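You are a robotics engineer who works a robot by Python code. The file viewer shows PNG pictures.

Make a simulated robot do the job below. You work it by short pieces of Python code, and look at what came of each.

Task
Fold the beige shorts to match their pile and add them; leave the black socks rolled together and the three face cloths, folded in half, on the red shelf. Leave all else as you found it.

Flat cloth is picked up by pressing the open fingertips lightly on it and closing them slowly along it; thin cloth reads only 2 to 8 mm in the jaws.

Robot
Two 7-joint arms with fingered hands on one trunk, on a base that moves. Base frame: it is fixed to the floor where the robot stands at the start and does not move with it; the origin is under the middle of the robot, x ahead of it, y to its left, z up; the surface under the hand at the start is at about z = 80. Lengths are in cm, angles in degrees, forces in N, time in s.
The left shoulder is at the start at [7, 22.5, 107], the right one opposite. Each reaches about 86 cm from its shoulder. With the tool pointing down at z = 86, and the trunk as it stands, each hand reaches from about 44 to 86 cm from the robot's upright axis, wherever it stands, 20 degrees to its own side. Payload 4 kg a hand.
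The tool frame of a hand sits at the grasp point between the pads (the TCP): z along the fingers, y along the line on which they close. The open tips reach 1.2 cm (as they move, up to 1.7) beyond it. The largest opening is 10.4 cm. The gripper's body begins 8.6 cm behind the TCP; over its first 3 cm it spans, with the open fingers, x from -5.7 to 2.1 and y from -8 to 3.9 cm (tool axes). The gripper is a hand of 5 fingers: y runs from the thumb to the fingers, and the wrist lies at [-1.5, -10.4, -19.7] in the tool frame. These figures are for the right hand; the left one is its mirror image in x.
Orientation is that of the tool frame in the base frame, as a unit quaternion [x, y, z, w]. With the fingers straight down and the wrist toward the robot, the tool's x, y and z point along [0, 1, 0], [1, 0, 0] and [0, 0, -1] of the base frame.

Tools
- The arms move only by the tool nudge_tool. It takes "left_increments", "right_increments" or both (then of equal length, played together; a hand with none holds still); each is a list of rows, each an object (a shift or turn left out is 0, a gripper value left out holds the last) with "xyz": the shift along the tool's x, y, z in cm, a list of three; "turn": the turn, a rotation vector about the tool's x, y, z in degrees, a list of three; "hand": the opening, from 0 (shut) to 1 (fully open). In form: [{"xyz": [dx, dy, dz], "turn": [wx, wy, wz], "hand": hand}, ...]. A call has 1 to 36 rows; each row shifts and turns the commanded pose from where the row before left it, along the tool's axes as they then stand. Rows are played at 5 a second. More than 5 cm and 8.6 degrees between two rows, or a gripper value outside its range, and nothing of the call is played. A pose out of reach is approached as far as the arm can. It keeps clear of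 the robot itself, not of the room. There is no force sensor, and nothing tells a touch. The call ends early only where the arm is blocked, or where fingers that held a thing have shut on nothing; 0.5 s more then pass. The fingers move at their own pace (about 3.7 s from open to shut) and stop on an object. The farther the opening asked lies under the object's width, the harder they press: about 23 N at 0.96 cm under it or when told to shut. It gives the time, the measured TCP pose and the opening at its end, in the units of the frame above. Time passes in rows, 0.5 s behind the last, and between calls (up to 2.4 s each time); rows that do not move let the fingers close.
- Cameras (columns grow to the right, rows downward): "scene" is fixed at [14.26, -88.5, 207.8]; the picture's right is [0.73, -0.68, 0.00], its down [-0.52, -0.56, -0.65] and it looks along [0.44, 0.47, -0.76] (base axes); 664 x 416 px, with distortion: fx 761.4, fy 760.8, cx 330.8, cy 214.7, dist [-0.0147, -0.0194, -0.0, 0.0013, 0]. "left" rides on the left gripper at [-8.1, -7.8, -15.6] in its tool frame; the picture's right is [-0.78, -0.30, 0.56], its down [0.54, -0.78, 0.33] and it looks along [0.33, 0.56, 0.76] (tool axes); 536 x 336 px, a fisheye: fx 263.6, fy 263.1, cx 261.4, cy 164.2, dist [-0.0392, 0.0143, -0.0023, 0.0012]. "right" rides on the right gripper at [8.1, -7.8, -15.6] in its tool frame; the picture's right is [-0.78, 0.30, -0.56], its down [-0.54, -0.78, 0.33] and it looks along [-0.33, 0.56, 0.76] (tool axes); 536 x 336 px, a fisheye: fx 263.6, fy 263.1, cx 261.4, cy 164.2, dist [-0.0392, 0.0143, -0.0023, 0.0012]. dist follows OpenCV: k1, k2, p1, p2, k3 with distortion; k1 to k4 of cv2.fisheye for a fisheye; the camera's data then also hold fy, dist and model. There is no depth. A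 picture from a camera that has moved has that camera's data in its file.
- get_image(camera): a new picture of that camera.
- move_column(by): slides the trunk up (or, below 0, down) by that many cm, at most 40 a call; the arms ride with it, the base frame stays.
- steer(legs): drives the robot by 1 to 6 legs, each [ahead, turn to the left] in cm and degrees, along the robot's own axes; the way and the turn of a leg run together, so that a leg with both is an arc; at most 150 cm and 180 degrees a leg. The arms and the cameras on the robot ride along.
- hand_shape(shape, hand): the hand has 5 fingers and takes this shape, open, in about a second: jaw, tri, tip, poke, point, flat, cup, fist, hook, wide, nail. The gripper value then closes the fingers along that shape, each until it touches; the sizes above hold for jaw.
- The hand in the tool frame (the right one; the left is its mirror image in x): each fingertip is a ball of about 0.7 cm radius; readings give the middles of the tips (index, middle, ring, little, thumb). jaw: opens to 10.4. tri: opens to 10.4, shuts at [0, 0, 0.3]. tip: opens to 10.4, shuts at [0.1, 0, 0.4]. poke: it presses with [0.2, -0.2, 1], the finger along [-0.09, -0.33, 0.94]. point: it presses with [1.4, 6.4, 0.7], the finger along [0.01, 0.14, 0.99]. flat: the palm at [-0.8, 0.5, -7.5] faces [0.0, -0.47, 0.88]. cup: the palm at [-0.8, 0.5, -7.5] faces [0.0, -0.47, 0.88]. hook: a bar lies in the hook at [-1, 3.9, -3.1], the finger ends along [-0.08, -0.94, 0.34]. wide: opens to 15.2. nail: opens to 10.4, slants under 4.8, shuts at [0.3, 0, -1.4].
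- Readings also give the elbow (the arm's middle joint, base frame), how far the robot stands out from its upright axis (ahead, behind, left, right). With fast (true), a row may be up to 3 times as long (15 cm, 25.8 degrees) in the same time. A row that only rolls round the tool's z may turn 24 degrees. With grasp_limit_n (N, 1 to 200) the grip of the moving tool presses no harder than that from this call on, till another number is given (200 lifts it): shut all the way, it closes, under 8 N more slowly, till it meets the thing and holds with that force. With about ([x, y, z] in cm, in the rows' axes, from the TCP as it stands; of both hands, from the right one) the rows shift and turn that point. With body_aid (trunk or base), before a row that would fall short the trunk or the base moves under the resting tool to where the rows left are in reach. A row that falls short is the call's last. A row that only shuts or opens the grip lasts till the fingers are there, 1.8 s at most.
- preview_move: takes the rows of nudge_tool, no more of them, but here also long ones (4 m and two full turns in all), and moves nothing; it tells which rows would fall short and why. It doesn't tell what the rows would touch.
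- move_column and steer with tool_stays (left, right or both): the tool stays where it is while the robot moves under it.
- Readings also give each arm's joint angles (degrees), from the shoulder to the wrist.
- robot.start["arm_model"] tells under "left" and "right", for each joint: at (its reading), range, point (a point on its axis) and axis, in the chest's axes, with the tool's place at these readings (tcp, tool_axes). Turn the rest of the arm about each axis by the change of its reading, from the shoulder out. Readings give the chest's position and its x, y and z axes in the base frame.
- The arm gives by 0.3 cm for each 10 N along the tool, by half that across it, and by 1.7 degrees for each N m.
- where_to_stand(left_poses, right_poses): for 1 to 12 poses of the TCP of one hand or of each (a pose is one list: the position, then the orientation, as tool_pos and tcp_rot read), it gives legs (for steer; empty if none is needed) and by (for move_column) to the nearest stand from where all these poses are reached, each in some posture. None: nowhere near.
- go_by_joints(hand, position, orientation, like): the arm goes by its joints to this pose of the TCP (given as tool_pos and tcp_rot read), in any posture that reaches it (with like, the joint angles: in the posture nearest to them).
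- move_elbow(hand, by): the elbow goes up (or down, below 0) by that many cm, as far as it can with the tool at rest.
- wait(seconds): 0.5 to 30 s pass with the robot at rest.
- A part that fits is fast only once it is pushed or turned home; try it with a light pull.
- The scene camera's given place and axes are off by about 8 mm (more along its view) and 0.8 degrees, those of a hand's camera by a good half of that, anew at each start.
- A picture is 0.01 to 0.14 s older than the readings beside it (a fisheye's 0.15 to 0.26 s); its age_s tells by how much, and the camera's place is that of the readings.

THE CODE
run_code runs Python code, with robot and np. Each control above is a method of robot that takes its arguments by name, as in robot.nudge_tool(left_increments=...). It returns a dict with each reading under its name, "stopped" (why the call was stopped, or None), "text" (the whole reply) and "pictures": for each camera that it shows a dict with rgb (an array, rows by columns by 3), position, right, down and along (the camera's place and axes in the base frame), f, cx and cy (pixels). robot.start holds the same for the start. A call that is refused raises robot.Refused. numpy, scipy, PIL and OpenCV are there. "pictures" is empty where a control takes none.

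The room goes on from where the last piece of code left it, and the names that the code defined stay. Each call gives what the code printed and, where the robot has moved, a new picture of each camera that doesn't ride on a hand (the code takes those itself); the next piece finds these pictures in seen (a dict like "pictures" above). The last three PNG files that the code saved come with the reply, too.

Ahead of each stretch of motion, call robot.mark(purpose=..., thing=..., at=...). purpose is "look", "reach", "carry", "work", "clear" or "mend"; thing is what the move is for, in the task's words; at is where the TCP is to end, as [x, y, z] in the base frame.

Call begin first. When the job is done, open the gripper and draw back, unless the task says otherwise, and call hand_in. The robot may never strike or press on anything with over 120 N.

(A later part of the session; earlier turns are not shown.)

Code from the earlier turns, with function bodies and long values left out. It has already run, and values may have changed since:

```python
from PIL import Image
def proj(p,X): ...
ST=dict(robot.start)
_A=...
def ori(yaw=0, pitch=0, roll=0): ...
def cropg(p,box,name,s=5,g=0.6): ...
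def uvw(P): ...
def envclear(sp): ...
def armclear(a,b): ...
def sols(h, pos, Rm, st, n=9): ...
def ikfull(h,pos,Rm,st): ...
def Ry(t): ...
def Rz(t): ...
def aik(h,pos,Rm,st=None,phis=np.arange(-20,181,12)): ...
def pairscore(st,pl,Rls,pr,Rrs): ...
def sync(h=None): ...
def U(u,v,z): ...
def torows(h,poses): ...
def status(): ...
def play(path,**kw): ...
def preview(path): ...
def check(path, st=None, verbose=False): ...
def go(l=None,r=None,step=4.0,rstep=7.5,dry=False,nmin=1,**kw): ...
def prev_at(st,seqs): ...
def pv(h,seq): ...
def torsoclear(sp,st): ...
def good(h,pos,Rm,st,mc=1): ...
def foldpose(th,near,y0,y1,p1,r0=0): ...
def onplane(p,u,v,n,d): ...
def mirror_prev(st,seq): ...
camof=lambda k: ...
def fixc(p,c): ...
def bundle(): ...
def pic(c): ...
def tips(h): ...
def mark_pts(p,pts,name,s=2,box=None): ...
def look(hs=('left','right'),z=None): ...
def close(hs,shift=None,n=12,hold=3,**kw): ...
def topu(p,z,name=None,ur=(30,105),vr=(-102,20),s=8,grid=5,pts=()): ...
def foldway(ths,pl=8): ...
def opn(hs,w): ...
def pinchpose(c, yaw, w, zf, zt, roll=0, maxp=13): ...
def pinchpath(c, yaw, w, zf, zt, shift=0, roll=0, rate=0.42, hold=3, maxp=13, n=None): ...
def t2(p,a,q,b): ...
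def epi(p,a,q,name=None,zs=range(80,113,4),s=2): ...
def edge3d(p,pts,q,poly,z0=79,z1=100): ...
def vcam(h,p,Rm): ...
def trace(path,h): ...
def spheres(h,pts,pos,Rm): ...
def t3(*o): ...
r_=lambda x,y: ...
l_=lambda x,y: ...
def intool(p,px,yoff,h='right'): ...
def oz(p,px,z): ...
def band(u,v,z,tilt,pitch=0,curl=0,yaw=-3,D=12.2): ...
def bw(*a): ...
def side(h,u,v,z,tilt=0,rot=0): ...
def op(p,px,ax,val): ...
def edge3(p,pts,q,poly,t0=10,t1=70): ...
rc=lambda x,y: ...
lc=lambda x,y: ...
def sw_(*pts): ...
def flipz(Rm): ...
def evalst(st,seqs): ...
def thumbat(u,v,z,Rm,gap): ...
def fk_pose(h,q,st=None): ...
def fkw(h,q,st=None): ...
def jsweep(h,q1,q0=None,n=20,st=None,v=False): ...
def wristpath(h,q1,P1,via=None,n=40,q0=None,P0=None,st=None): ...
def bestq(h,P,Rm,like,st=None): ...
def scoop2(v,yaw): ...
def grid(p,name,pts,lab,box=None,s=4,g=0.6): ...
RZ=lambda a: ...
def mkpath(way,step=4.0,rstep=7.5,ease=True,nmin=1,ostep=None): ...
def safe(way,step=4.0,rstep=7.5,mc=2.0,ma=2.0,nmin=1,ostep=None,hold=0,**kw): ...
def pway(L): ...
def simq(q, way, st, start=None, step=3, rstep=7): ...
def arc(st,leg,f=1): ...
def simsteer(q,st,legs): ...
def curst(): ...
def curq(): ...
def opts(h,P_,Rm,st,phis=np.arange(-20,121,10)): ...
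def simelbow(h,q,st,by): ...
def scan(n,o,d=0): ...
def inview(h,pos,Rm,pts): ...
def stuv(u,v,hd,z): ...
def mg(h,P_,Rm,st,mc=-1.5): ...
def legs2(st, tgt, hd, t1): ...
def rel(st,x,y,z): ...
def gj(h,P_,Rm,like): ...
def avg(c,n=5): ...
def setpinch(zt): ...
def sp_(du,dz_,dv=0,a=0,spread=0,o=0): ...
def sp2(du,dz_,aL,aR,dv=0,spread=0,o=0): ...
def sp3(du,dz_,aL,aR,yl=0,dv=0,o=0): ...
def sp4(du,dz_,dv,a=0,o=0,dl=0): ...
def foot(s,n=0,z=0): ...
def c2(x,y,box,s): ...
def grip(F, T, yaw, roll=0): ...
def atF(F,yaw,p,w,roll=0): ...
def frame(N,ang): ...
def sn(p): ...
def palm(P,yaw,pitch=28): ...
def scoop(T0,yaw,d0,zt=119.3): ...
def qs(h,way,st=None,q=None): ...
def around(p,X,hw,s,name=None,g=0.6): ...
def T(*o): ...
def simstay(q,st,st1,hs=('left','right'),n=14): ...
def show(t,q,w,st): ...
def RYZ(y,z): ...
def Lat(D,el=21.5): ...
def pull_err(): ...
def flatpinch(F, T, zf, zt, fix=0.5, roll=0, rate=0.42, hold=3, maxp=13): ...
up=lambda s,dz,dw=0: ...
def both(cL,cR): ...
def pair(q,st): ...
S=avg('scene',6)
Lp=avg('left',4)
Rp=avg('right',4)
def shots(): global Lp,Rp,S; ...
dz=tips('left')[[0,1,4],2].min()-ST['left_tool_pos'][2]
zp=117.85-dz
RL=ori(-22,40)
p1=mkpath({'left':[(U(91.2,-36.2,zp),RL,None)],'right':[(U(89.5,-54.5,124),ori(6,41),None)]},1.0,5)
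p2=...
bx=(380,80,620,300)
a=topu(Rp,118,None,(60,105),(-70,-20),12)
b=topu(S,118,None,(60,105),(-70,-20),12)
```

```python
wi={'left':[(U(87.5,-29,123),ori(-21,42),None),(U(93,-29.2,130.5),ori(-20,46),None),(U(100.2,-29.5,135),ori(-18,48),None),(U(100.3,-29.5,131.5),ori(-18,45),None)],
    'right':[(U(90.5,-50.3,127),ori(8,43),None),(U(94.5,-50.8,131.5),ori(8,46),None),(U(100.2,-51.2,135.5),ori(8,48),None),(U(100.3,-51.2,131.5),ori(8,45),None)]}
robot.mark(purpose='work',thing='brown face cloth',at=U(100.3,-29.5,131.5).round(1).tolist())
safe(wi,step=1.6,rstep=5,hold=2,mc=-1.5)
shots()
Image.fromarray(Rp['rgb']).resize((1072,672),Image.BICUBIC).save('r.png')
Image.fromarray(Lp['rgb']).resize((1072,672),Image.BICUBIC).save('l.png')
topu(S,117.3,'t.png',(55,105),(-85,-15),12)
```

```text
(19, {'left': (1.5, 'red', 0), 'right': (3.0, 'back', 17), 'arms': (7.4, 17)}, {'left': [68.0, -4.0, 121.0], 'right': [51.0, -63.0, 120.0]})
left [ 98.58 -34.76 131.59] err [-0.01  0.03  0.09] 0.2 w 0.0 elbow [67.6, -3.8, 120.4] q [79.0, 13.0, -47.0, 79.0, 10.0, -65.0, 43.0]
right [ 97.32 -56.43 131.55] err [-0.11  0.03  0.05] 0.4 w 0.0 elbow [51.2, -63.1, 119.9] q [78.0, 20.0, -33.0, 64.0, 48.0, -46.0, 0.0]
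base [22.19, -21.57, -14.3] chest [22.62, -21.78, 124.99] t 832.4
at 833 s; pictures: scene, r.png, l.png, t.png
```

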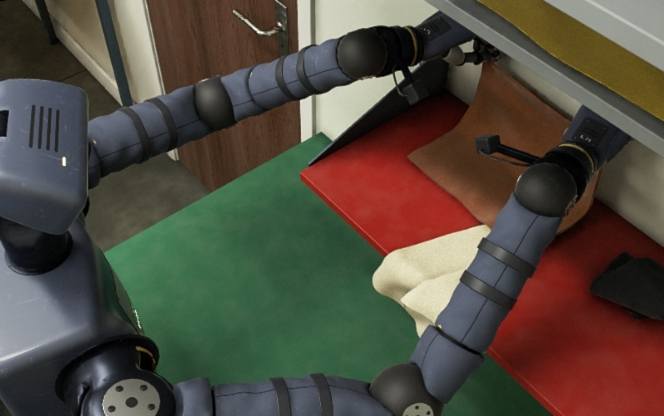

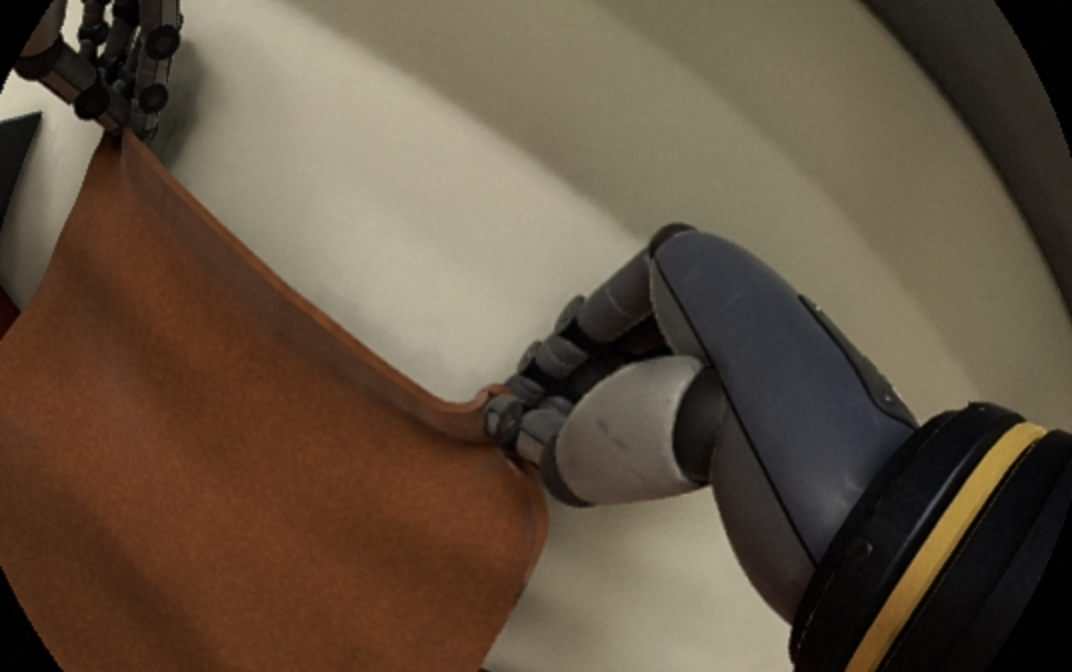

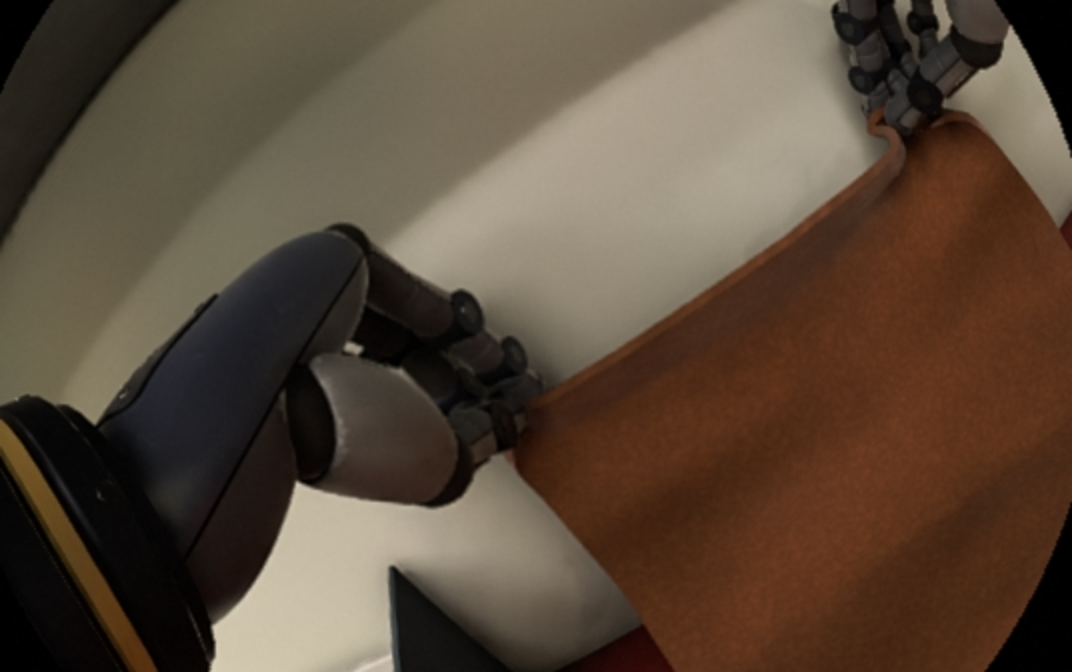

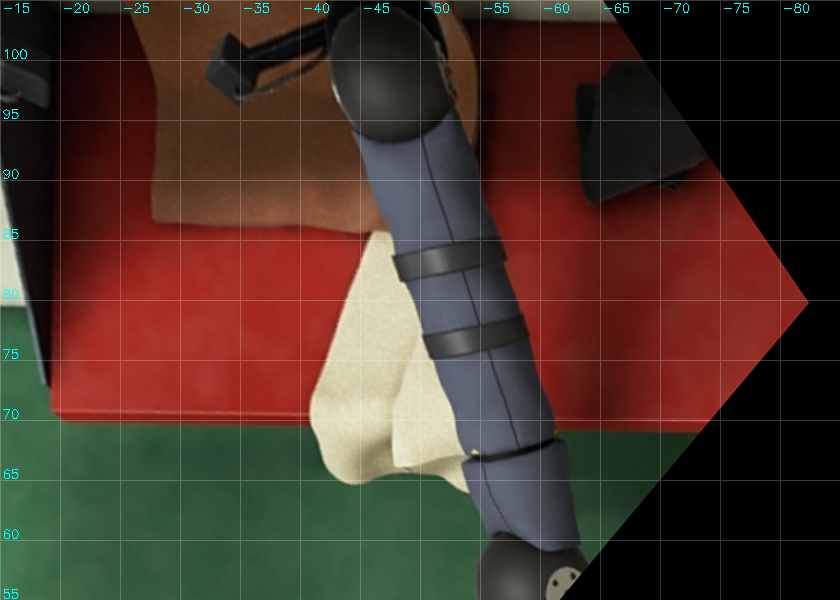

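```python
wj={'left':[(U(95,-29.2,128.3),ori(-20,43),None),(U(90,-29,124),ori(-21,41),None),(U(87.2,-28.8,120),ori(-22,40),None)],
    'right':[(U(95,-51,128.6),ori(8,43),None),(U(89.7,-50.8,124.6),ori(8,41),None),(U(86.3,-50.6,121.3),ori(8,40),None)]}
robot.mark(purpose='work',thing='brown face cloth',at=U(87.2,-28.8,120).round(1).tolist())
safe(wj,step=1.6,rstep=5,hold=2,mc=0)
shots()
Image.fromarray(Rp['rgb']).resize((1072,672),Image.BICUBIC).save('r.png')
Image.fromarray(Lp['rgb']).resize((1072,672),Image.BICUBIC).save('l.png')
cropg(S,(380,80,620,300),'s.png',4,0.7)
```

```text
(13, {'left': (3.0, 'red', 12), 'right': (3.6, 'back', 0), 'arms': (7.5, 0)}, {'left': [65.0, 2.0, 112.0], 'right': [41.0, -70.0, 110.0]})
left [ 85.6  -33.32 120.1 ] err [0.06 0.08 0.1 ] 0.4 w 0.0 elbow [65.1, 2.0, 111.9] q [63.0, 22.0, -51.0, 112.0, 7.0, -80.0, 52.0]
right [ 83.35 -55.13 121.38] err [-0.14 -0.01  0.08] 0.3 w 0.0 elbow [40.9, -69.8, 110.8] q [54.0, 38.0, -29.0, 105.0, 41.0, -56.0, 20.0]
base [22.19, -21.57, -14.3] chest [22.61, -21.78, 124.96] t 835.8
at 836 s; pictures: scene, r.png, l.png, s.png
```

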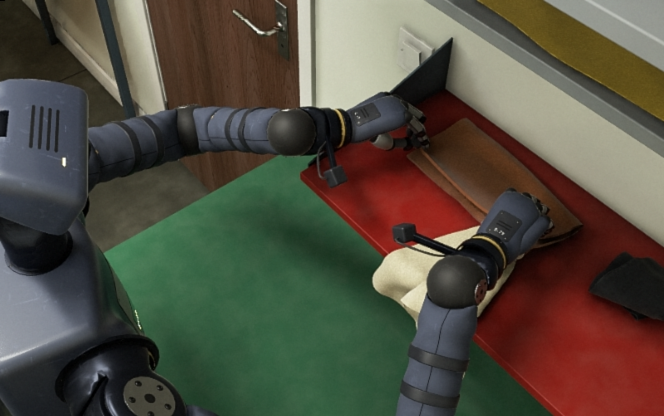

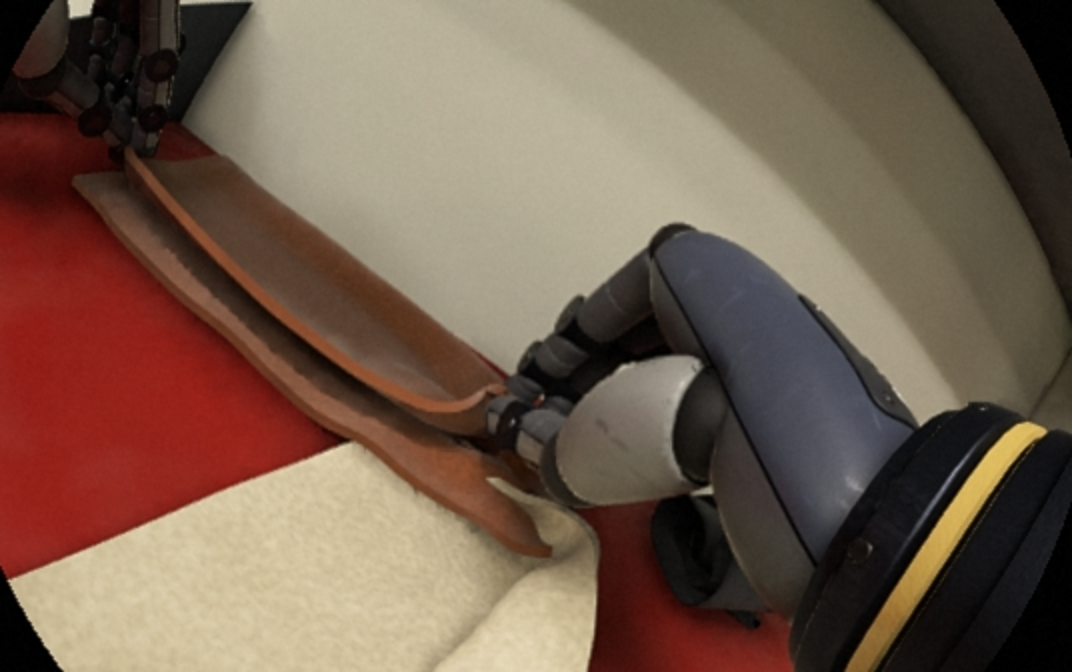

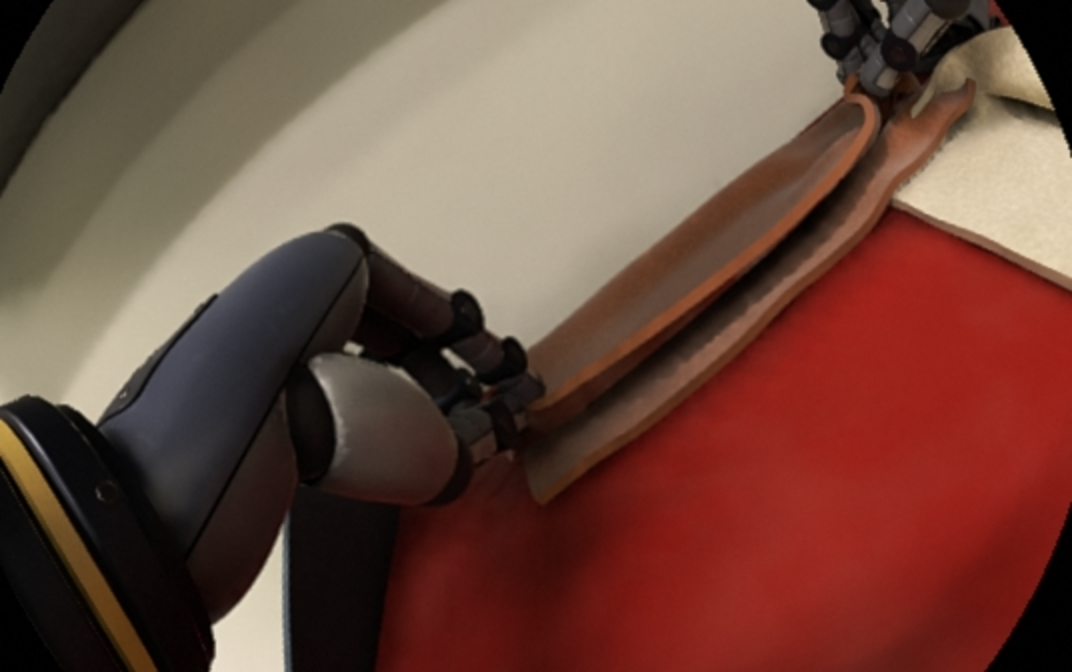

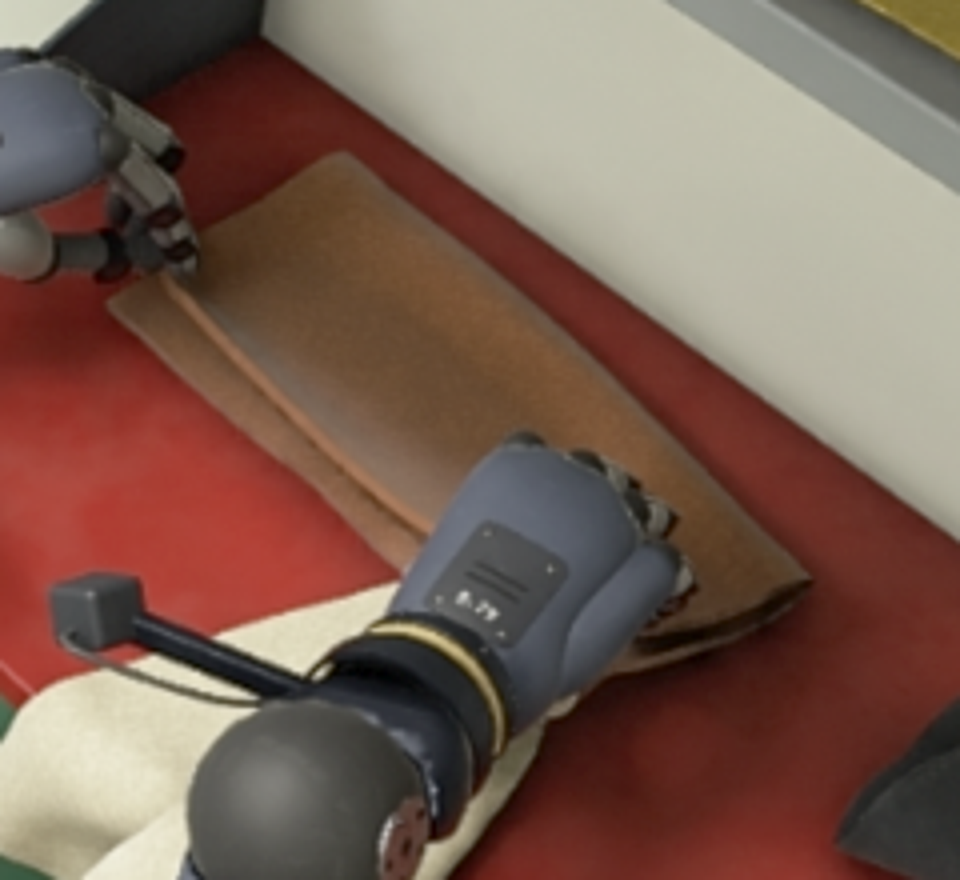

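```python
print('B4',t2(Lp,(541,502),Rp,(72,180)))
print('pierce',t2(Lp,(914,116),Rp,(488,478)))
print('B2',t2(Lp,(972,82),Rp,(552,553)))
print('cream in',t2(Lp,(892,200),Rp,(352,440)))
print('foldL',T((S,(343,152),bx,4),(Rp,(222/2,155/2),(0,0),1)))
print('foldR',op(S,c2(810,580,bx,4),2,118.5))
print([uvw(x).round(1).tolist() for x in tips('left')]);print([uvw(x).round(1).tolist() for x in tips('right')])
a=topu(Rp,118,None,(60,105),(-70,-20),12); b=topu(S,118,None,(60,105),(-70,-20),12)
Image.fromarray(np.hstack([a,b])).save('t.png')
cropg(Rp,(190,170,320,300),'r.png',7,0.6)
cropg(Lp,(400,0,536,120),'l.png',7,0.6)
```

```text
B4 (array([ 86.3, -27.6, 117.2]), 0.08)
pierce (array([ 86.3, -51.2, 118.7]), 0.1)
B2 (array([ 84. , -54.4, 118.7]), 0.1)
cream in (array([ 85.4, -46. , 117.2]), 0.12)
foldL (array([100.1, -27.7, 118.3]), [0.43, 0.43])
foldR [ 96.2 -56.2 118.5]
[[87.9, -30.0, 120.3], [87.9, -27.8, 120.1], [88.3, -26.1, 120.1], [88.0, -24.5, 121.1], [87.2, -28.9, 120.3]]
[[87.3, -50.2, 121.8], [86.8, -51.7, 121.5], [86.9, -53.2, 121.7], [86.4, -54.8, 122.5], [86.0, -50.1, 121.2]]
at 836 s; pictures: t.png, r.png, l.png
```

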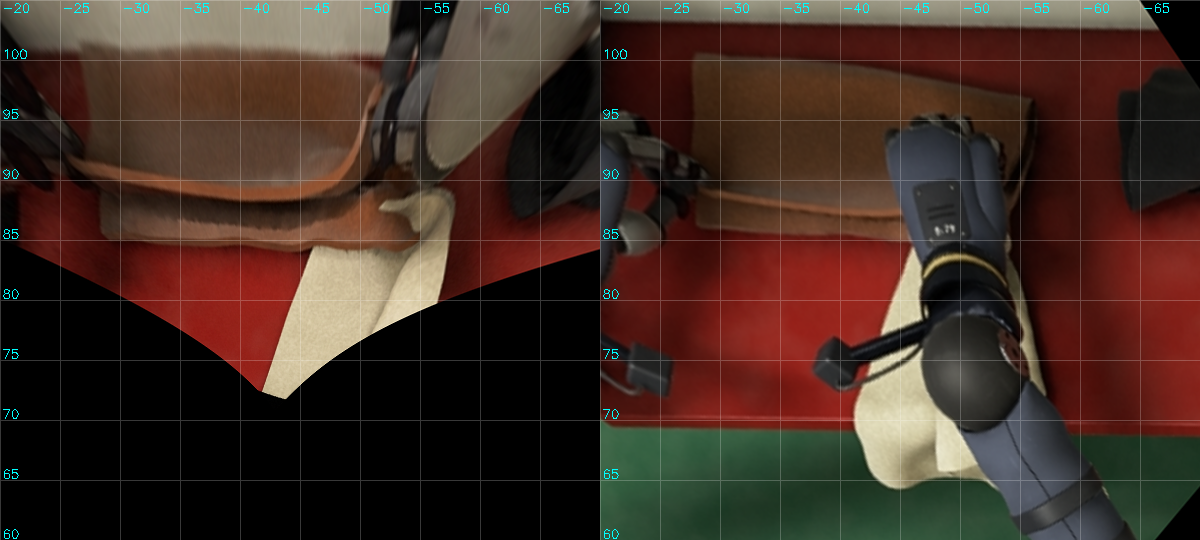

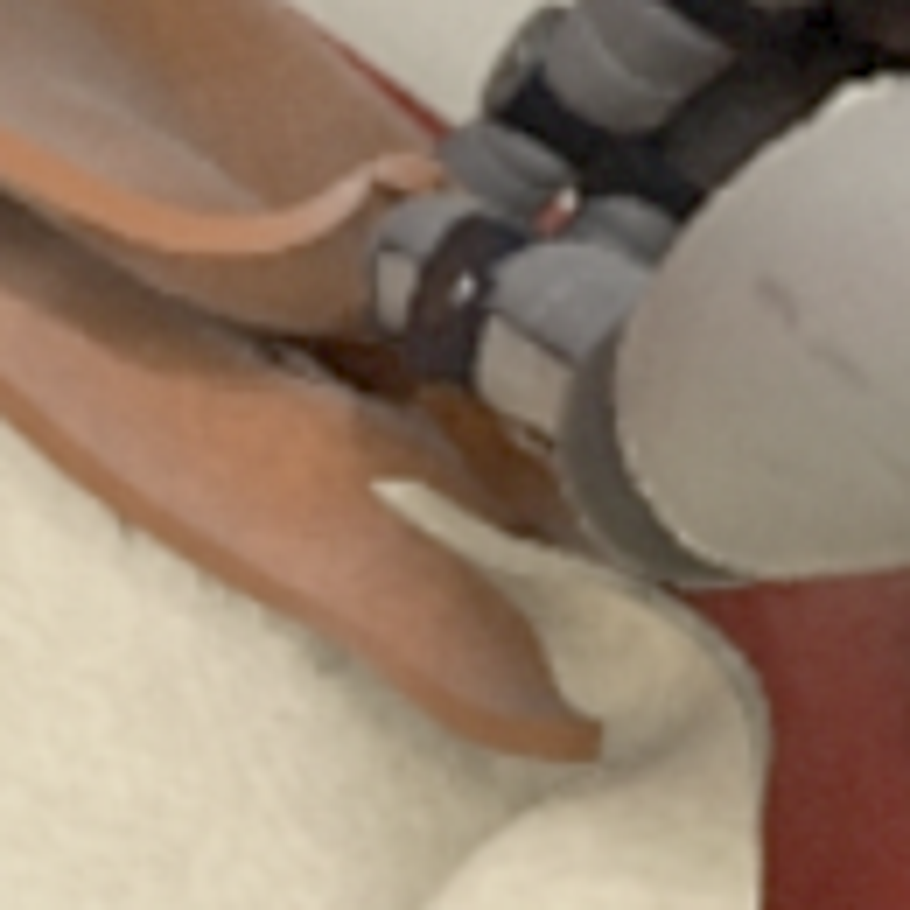

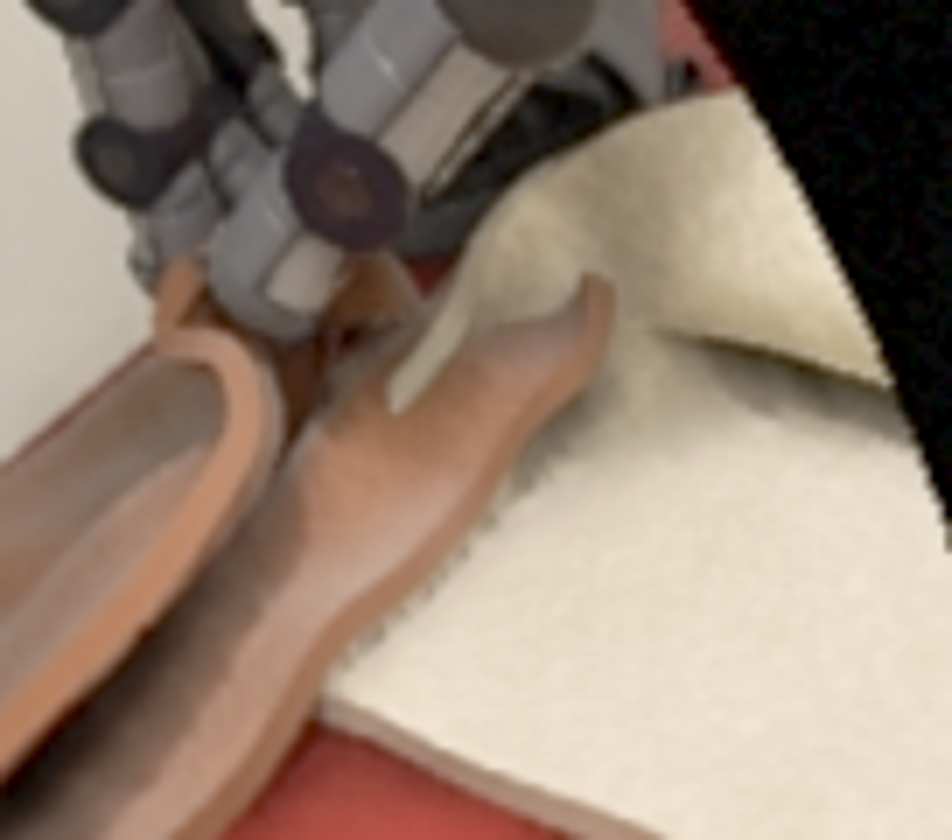

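```python
RL=ori(-22,40); RR=ori(8,40)
robot.mark(purpose='work',thing='brown face cloth',at=U(88.5,-32.8,118).round(1).tolist())
p1=mkpath({'left':[(U(87.2,-28.8,119.3),RL,None),(U(87.3,-28.9,118.05),RL,None)],'right':[(U(85.2,-50.6,121),RR,None),(U(85.3,-50.5,118.7),RR,None)]},0.9,5)
print(check(p1)); play(p1); status()
print([uvw(x).round(2).tolist() for x in tips('right')])
```

```text
(6, {'left': (1.1, 'red', 5), 'right': (1.7, 'red', 5), 'arms': (8.5, 4)}, {'left': [65.0, 2.0, 111.0], 'right': [39.0, -70.0, 109.0]})
left [ 85.58 -33.39 118.3 ] err [-0.06  0.11  0.25] 0.5 w 0.0 elbow [64.5, 2.3, 110.7] q [60.0, 23.0, -52.0, 112.0, 4.0, -78.0, 53.0]
right [ 82.25 -54.91 118.98] err [-0.24  0.06  0.28] 0.3 w 0.0 elbow [39.2, -70.0, 109.3] q [50.0, 39.0, -29.0, 108.0, 39.0, -54.0, 21.0]
base [22.19, -21.57, -14.3] chest [22.53, -21.74, 124.97] t 837.3
[[86.22, -50.06, 119.4], [85.66, -51.51, 119.06], [85.77, -53.08, 119.26], [85.32, -54.68, 120.12], [84.92, -49.81, 118.91]]
at 837 s; pictures: scene
```

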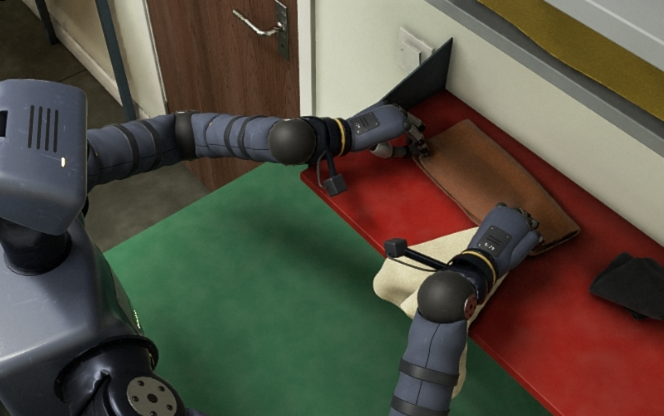

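```python
p2=mkpath({'left':[(U(88,-33.1,118.05),RL,None)],'right':[(U(86.9,-54.8,118.7),RR,None)]},0.8,5)
print(check(p2)); play(p2); status()
shots()
Image.fromarray(Rp['rgb']).resize((1072,672),Image.BICUBIC).save('r.png')
Image.fromarray(Lp['rgb']).resize((1072,672),Image.BICUBIC).save('l.png')
topu(S,118,'t.png',(55,105),(-85,-15),12)
```

```text
(7, {'left': (1.1, 'red', 0), 'right': (1.7, 'red', 0), 'arms': (8.5, 0)}, {'left': [65.0, -2.0, 111.0], 'right': [38.0, -71.0, 110.0]})
left [ 86.08 -37.6  118.23] err [-0.03  0.14  0.18] 0.4 w 0.0 elbow [65.1, -1.5, 111.4] q [63.0, 16.0, -55.0, 105.0, 2.0, -78.0, 54.0]
right [ 83.66 -59.23 118.92] err [-0.2   0.12  0.22] 0.2 w 0.0 elbow [38.5, -71.1, 110.4] q [51.0, 42.0, -28.0, 101.0, 47.0, -50.0, 14.0]
base [22.19, -21.57, -14.3] chest [22.53, -21.71, 124.9] t 839.2
at 840 s; pictures: scene, r.png, l.png, t.png
```

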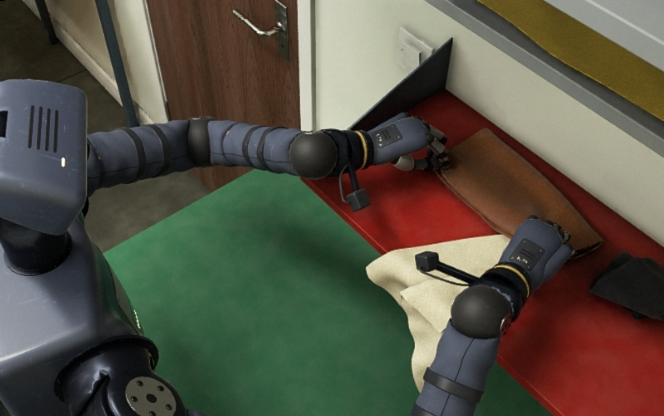

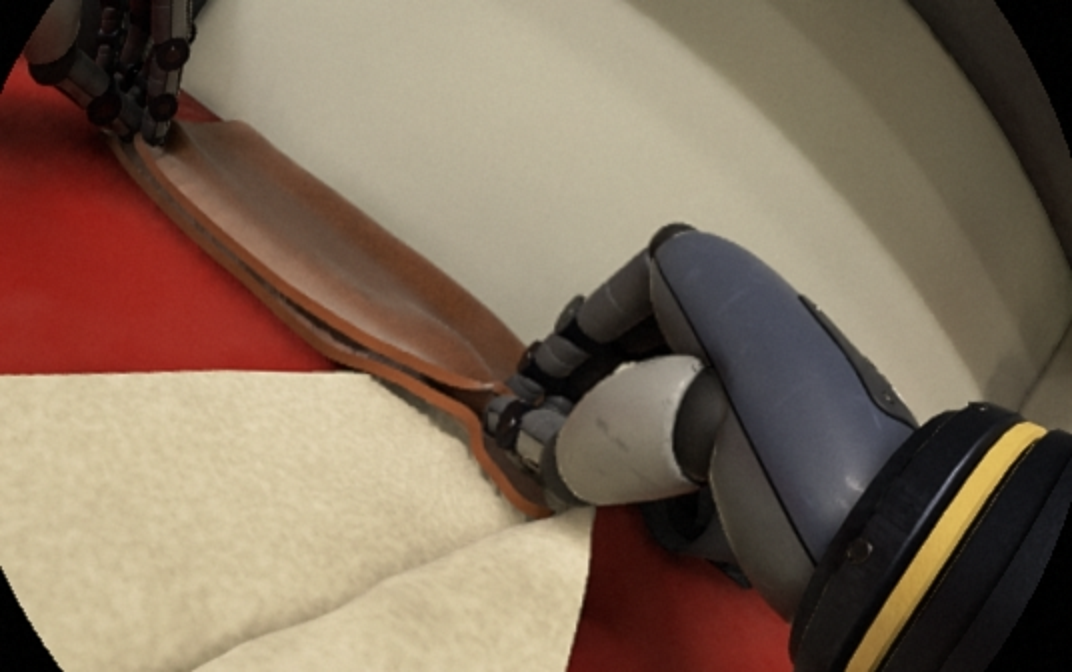

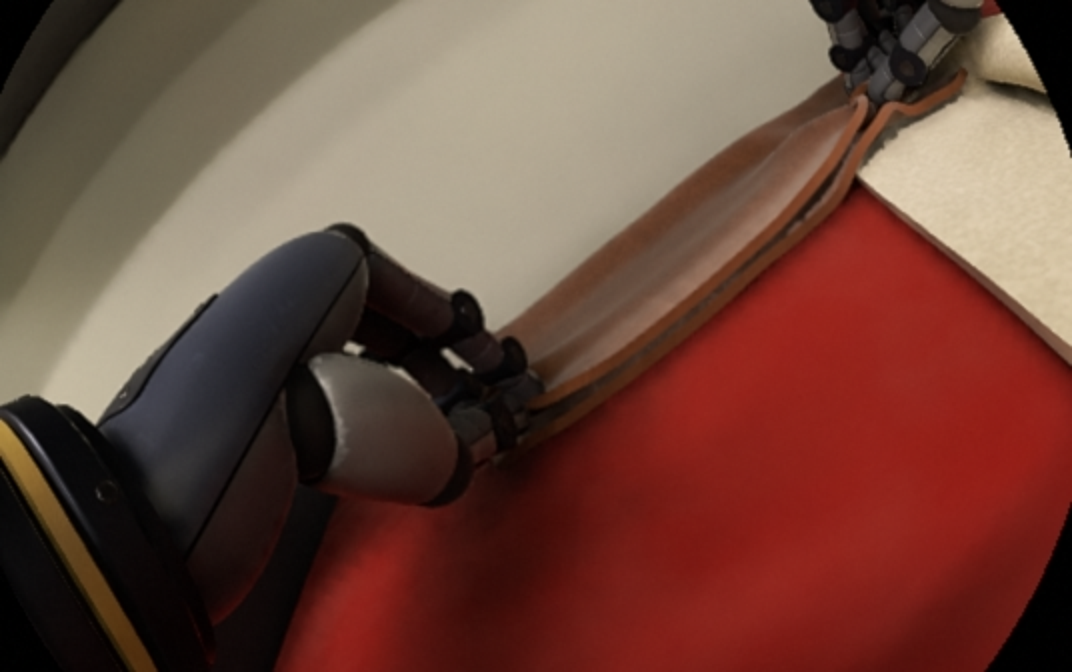

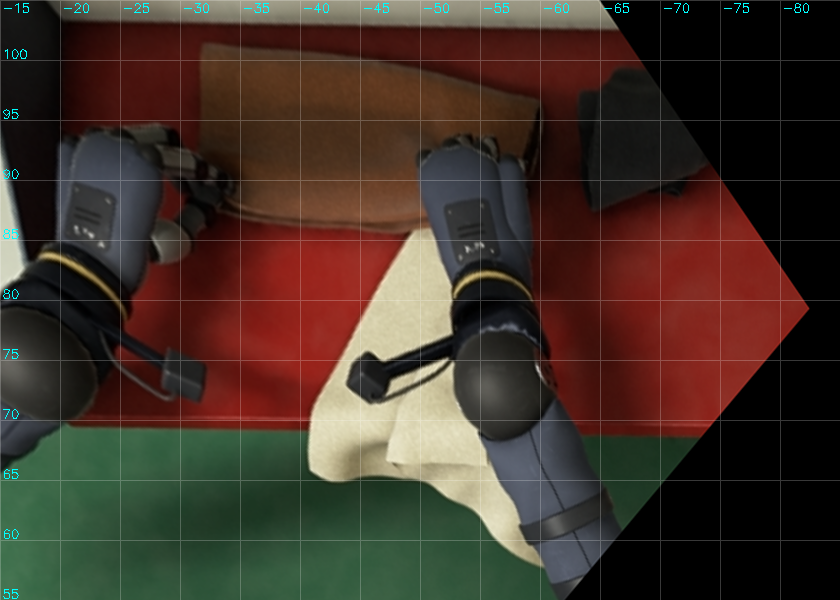

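```python
st=curst(); q=curq()
wr={'left':[(U(87.9,-33.1,118.8),RL,0.6),(U(87.3,-33.1,120),RL,2.6),(U(83.5,-32.5,123),ori(-24,38),3.0),(U(74,-33,127),ori(-28,30),3.5)],
    'right':[(U(86.8,-54.8,119.4),RR,0.6),(U(86.2,-54.8,120.7),RR,2.6),(U(83,-56,124),ori(10,38),3.0),(U(74,-66,128),ori(18,28),3.5)]}
q1,w=simq(q,wr,st); show('r',q1,w,st)
for h in wr: print(h,inview(h,wr[h][-1][0],wr[h][-1][1],[U(66,-47.5,118),U(66,-41,116),U(86,-56,118),U(66,-56,117)]))
```

```text
r {'l': ([75, 8, -47, 119, 21, -108, 51], [67, -3, 118]), 'r': ([61, 61, -18, 94, 88, -72, -10], [35, -75, 119])} {'left': (1.9, 'red', 0), 'left_lim': (7, 8), 'right': (2.8, 'red', 0), 'right_lim': (40, 3), 'arms': (8.5, 0)}
left [[969, 357], [900, 504], [773, 201], [1026, 247]]
right [[32, 320], [-9, 260], [368, 320], [120, 478]]
at 840 s; pictures: none, as the robot has not moved
```

```python
wr={'left':[(U(87.9,-33.1,118.8),RL,0.6),(U(87.3,-33.1,120),RL,2.6)],'right':[(U(86.8,-54.8,119.4),RR,0.6),(U(86.2,-54.8,120.7),RR,2.6)]}
wr2={'left':[(U(83.5,-32.5,123),ori(-24,39),3.0),(U(78,-31,127),ori(-28,36),3.5)],
    'right':[(U(83,-56,124),ori(10,38),3.0),(U(76,-66,127),ori(16,30),3.5)]}
q1,w=simq(q,wr,st); q1,w=simq(q1,wr2,st); show('r',q1,w,st)
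robot.mark(purpose='clear',thing='brown face cloth',at=U(76,-66,127).round(1).tolist())
p1=mkpath(wr,0.6,5,ostep=0.45); play(p1)
safe(wr2,step=2.5,rstep=6,mc=1)
shots()
Image.fromarray(Rp['rgb']).resize((1072,672),Image.BICUBIC).save('r.png')
Image.fromarray(Lp['rgb']).resize((1072,672),Image.BICUBIC).save('l.png')
cropg(S,(340,100,640,400),'s.png',3,0.8)
```

```text
r {'l': ([72, 15, -47, 120, 18, -98, 49], [66, 1, 116]), 'r': ([59, 59, -18, 94, 85, -68, -9], [36, -74, 118])} {'left': (3.1, 'red', 0), 'left_lim': (17, 7), 'right': (4.6, 'red', 0), 'right_lim': (40, 2), 'arms': (9.0, 0)}
(9, {'left': (2.8, 'red', 0), 'right': (4.5, 'red', 0), 'arms': (9.0, 0)}, {'left': [67.0, -3.0, 116.0], 'right': [32.0, -76.0, 118.0]})
left [ 76.27 -35.07 127.09] err [0.03 0.04 0.09] 0.5 w 3.51 elbow [66.8, -2.6, 116.0] q [72.0, 15.0, -46.0, 121.0, 18.0, -98.0, 48.0]
right [ 72.27 -69.95 127.1 ] err [-0.11  0.    0.1 ] 0.2 w 3.24 elbow [32.1, -76.4, 117.5] q [58.0, 59.0, -17.0, 95.0, 85.0, -69.0, -9.0]
base [22.19, -21.57, -14.3] chest [22.61, -21.76, 124.9] t 844.3
at 844 s; pictures: scene, r.png, l.png, s.png
```

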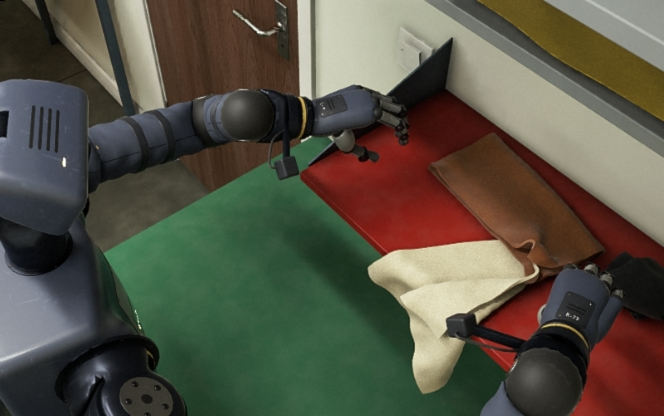

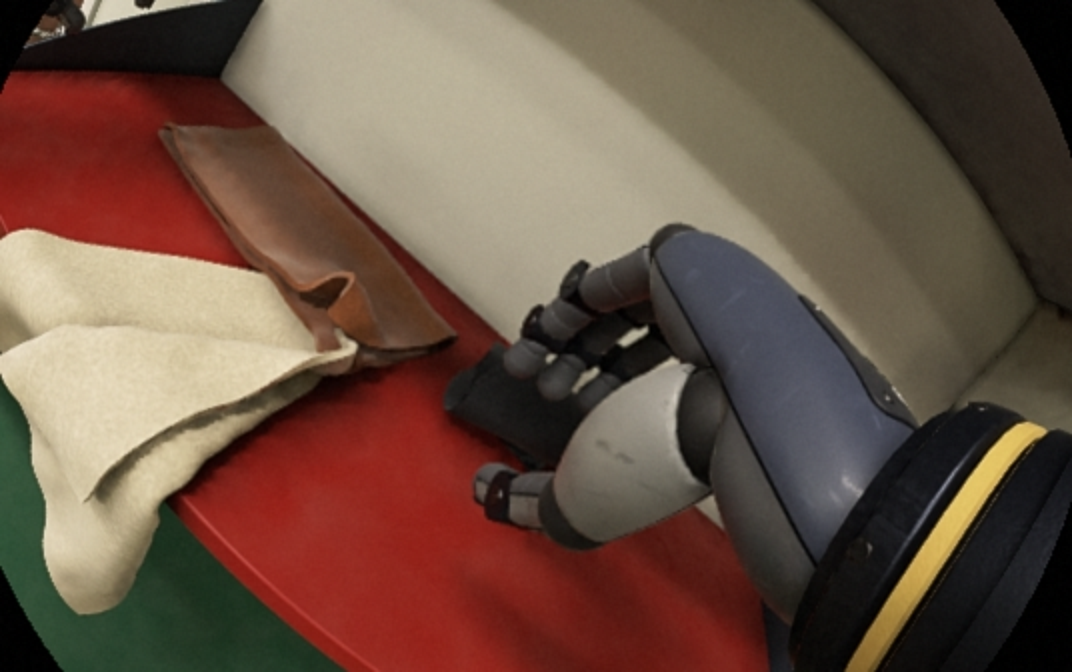

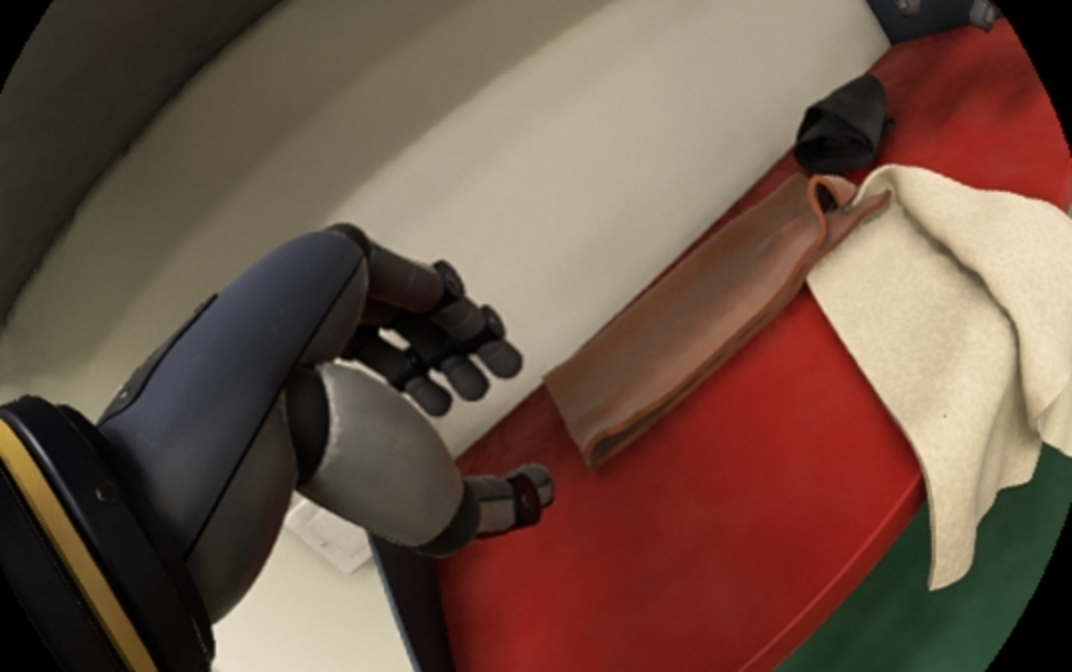

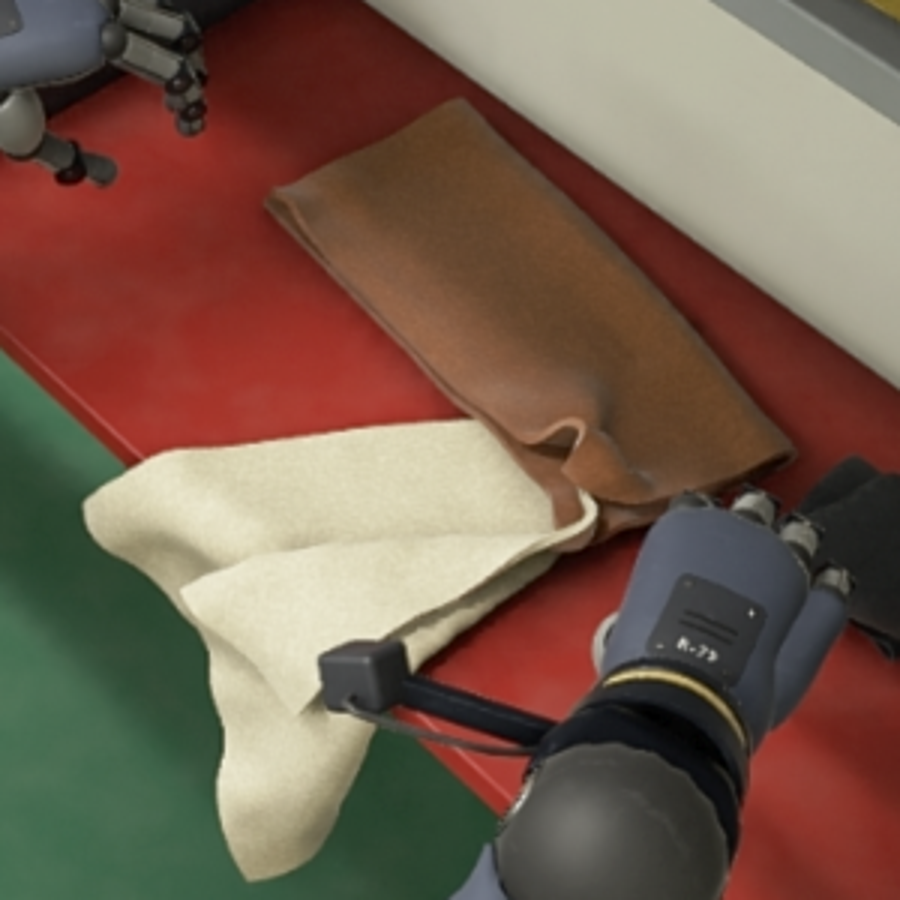

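```python
bx=(340,100,640,400); I=(0,0)
def H(p,xy): return (p,(xy[0]/2,xy[1]/2),I,1)
print('C2',T((S,(302,714),bx,3),H(Rp,(83,501))))
print('C3',T((S,(248,880),bx,3),H(Rp,(80,613))))
print('pleatL',T((S,(180,592),bx,3),H(Lp,(1037,420)),H(Rp,(0,355))))
print('C4 a',T((S,(85,500),bx,3),H(Lp,(930,590))))
print('C4 b',T((S,(100,545),bx,3),H(Lp,(930,590))))
print('hump',T((S,(575,420),bx,3),H(Lp,(815,178)),H(Rp,(345,275))))
print('B4',T((S,(265,203),bx,3),H(Lp,(592,468)),H(Rp,(160,132))))
print('foldR',T((S,(795,455),bx,3),H(Rp,(456,338))))
# the ray of C4 in the scene picture
X=[U(*op(Lp,(930,590),2,z)) for z in (116,114,112,110,108)]
for x in X: print(uvw(x).round(1),((proj(S,x)-[340,100])*3).round())
cropg(Rp,(110,110,250,210),'r.png',7,0.6)
cropg(Lp,(380,70,470,150),'l.png',10,0.6)
topu(S,117.8,'t.png',(55,105),(-85,-15),12)
```

```text
C2 (array([ 65.9, -56.1, 117.8]), [0.1, 0.1])
C3 (array([ 65.9, -55.1, 100. ]), [0.02, 0.02])
pleatL (array([ 67.7, -46.2, 114.7]), [0.3, 0.1, 0.29])
C4 a (array([ 68.8, -38.2, 112.6]), [0.21, 0.21])
C4 b (array([ 69.7, -39. , 109.2]), [0.16, 0.16])
hump (array([ 85.2, -54.4, 121.6]), [0.32, 0.14, 0.26])
B4 (array([ 87.5, -31.9, 117.2]), [0.16, 0.05, 0.15])
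foldR (array([ 95.5, -61.2, 117.6]), [0.12, 0.12])
[ 67.4 -37.2 116. ] [ 50. 464.]
[ 68.1 -37.7 114. ] [ 65. 487.]
[ 68.8 -38.3 112. ] [ 82. 510.]
[ 69.6 -38.9 110. ] [ 99. 532.]
[ 70.3 -39.4 108. ] [114. 553.]
at 844 s; pictures: r.png, l.png, t.png
```

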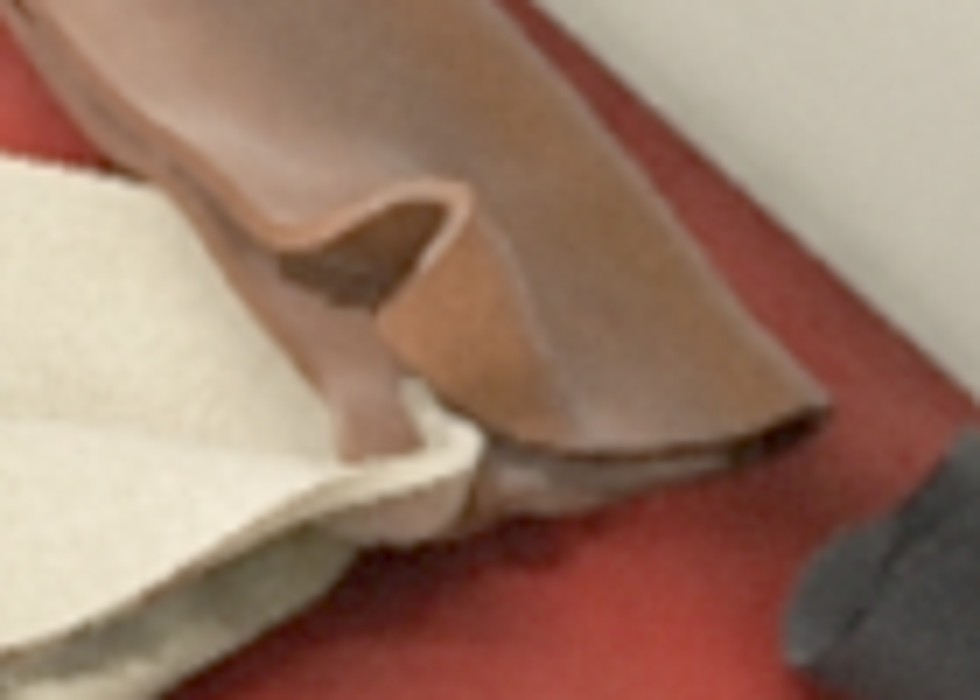

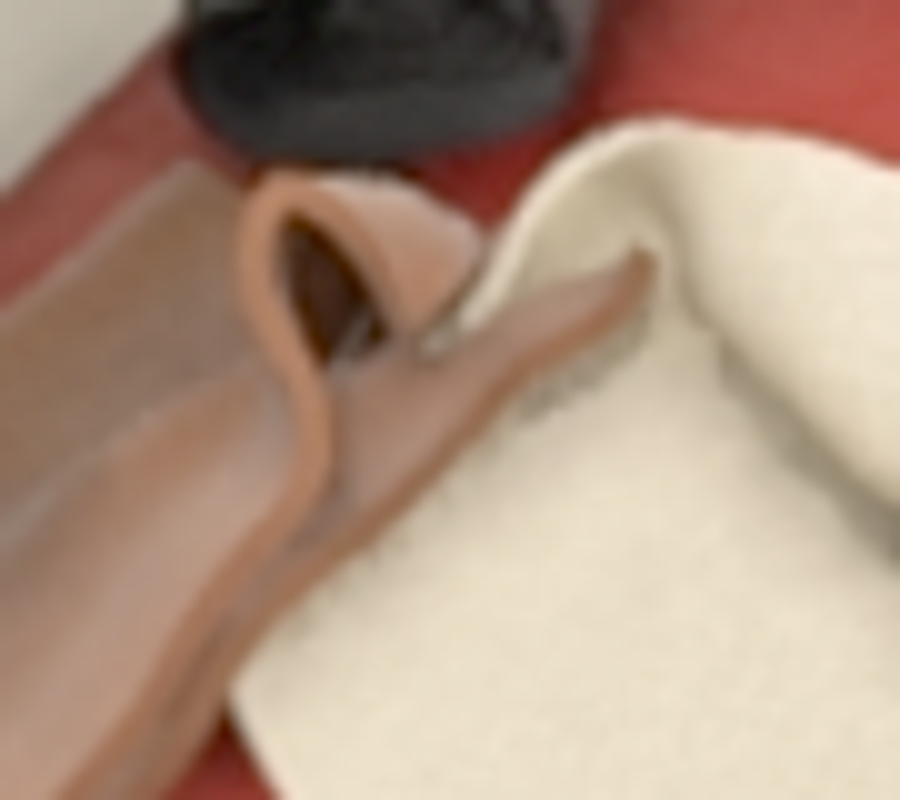

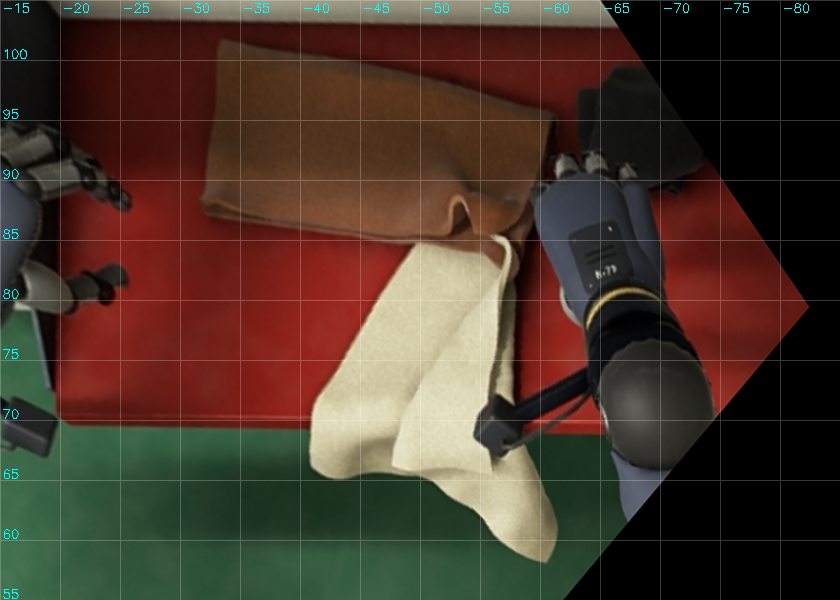

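```python
print(curst()); print(_A['left']['rg'],_A['right']['rg'])
```

```text
(22.19, -21.57, -14.3, 124.9)
[[ -66.  170.]
 [ -23.  147.]
 [-147.  147.]
 [   2.  144.]
 [-164.  164.]
 [-115.  115.]
 [-172.  172.]] [[ -66.  170.]
 [ -23.  147.]
 [-147.  147.]
 [   2.  144.]
 [-164.  164.]
 [-115.  115.]
 [-172.  172.]]
at 844 s; pictures: none, as the robot has not moved
```

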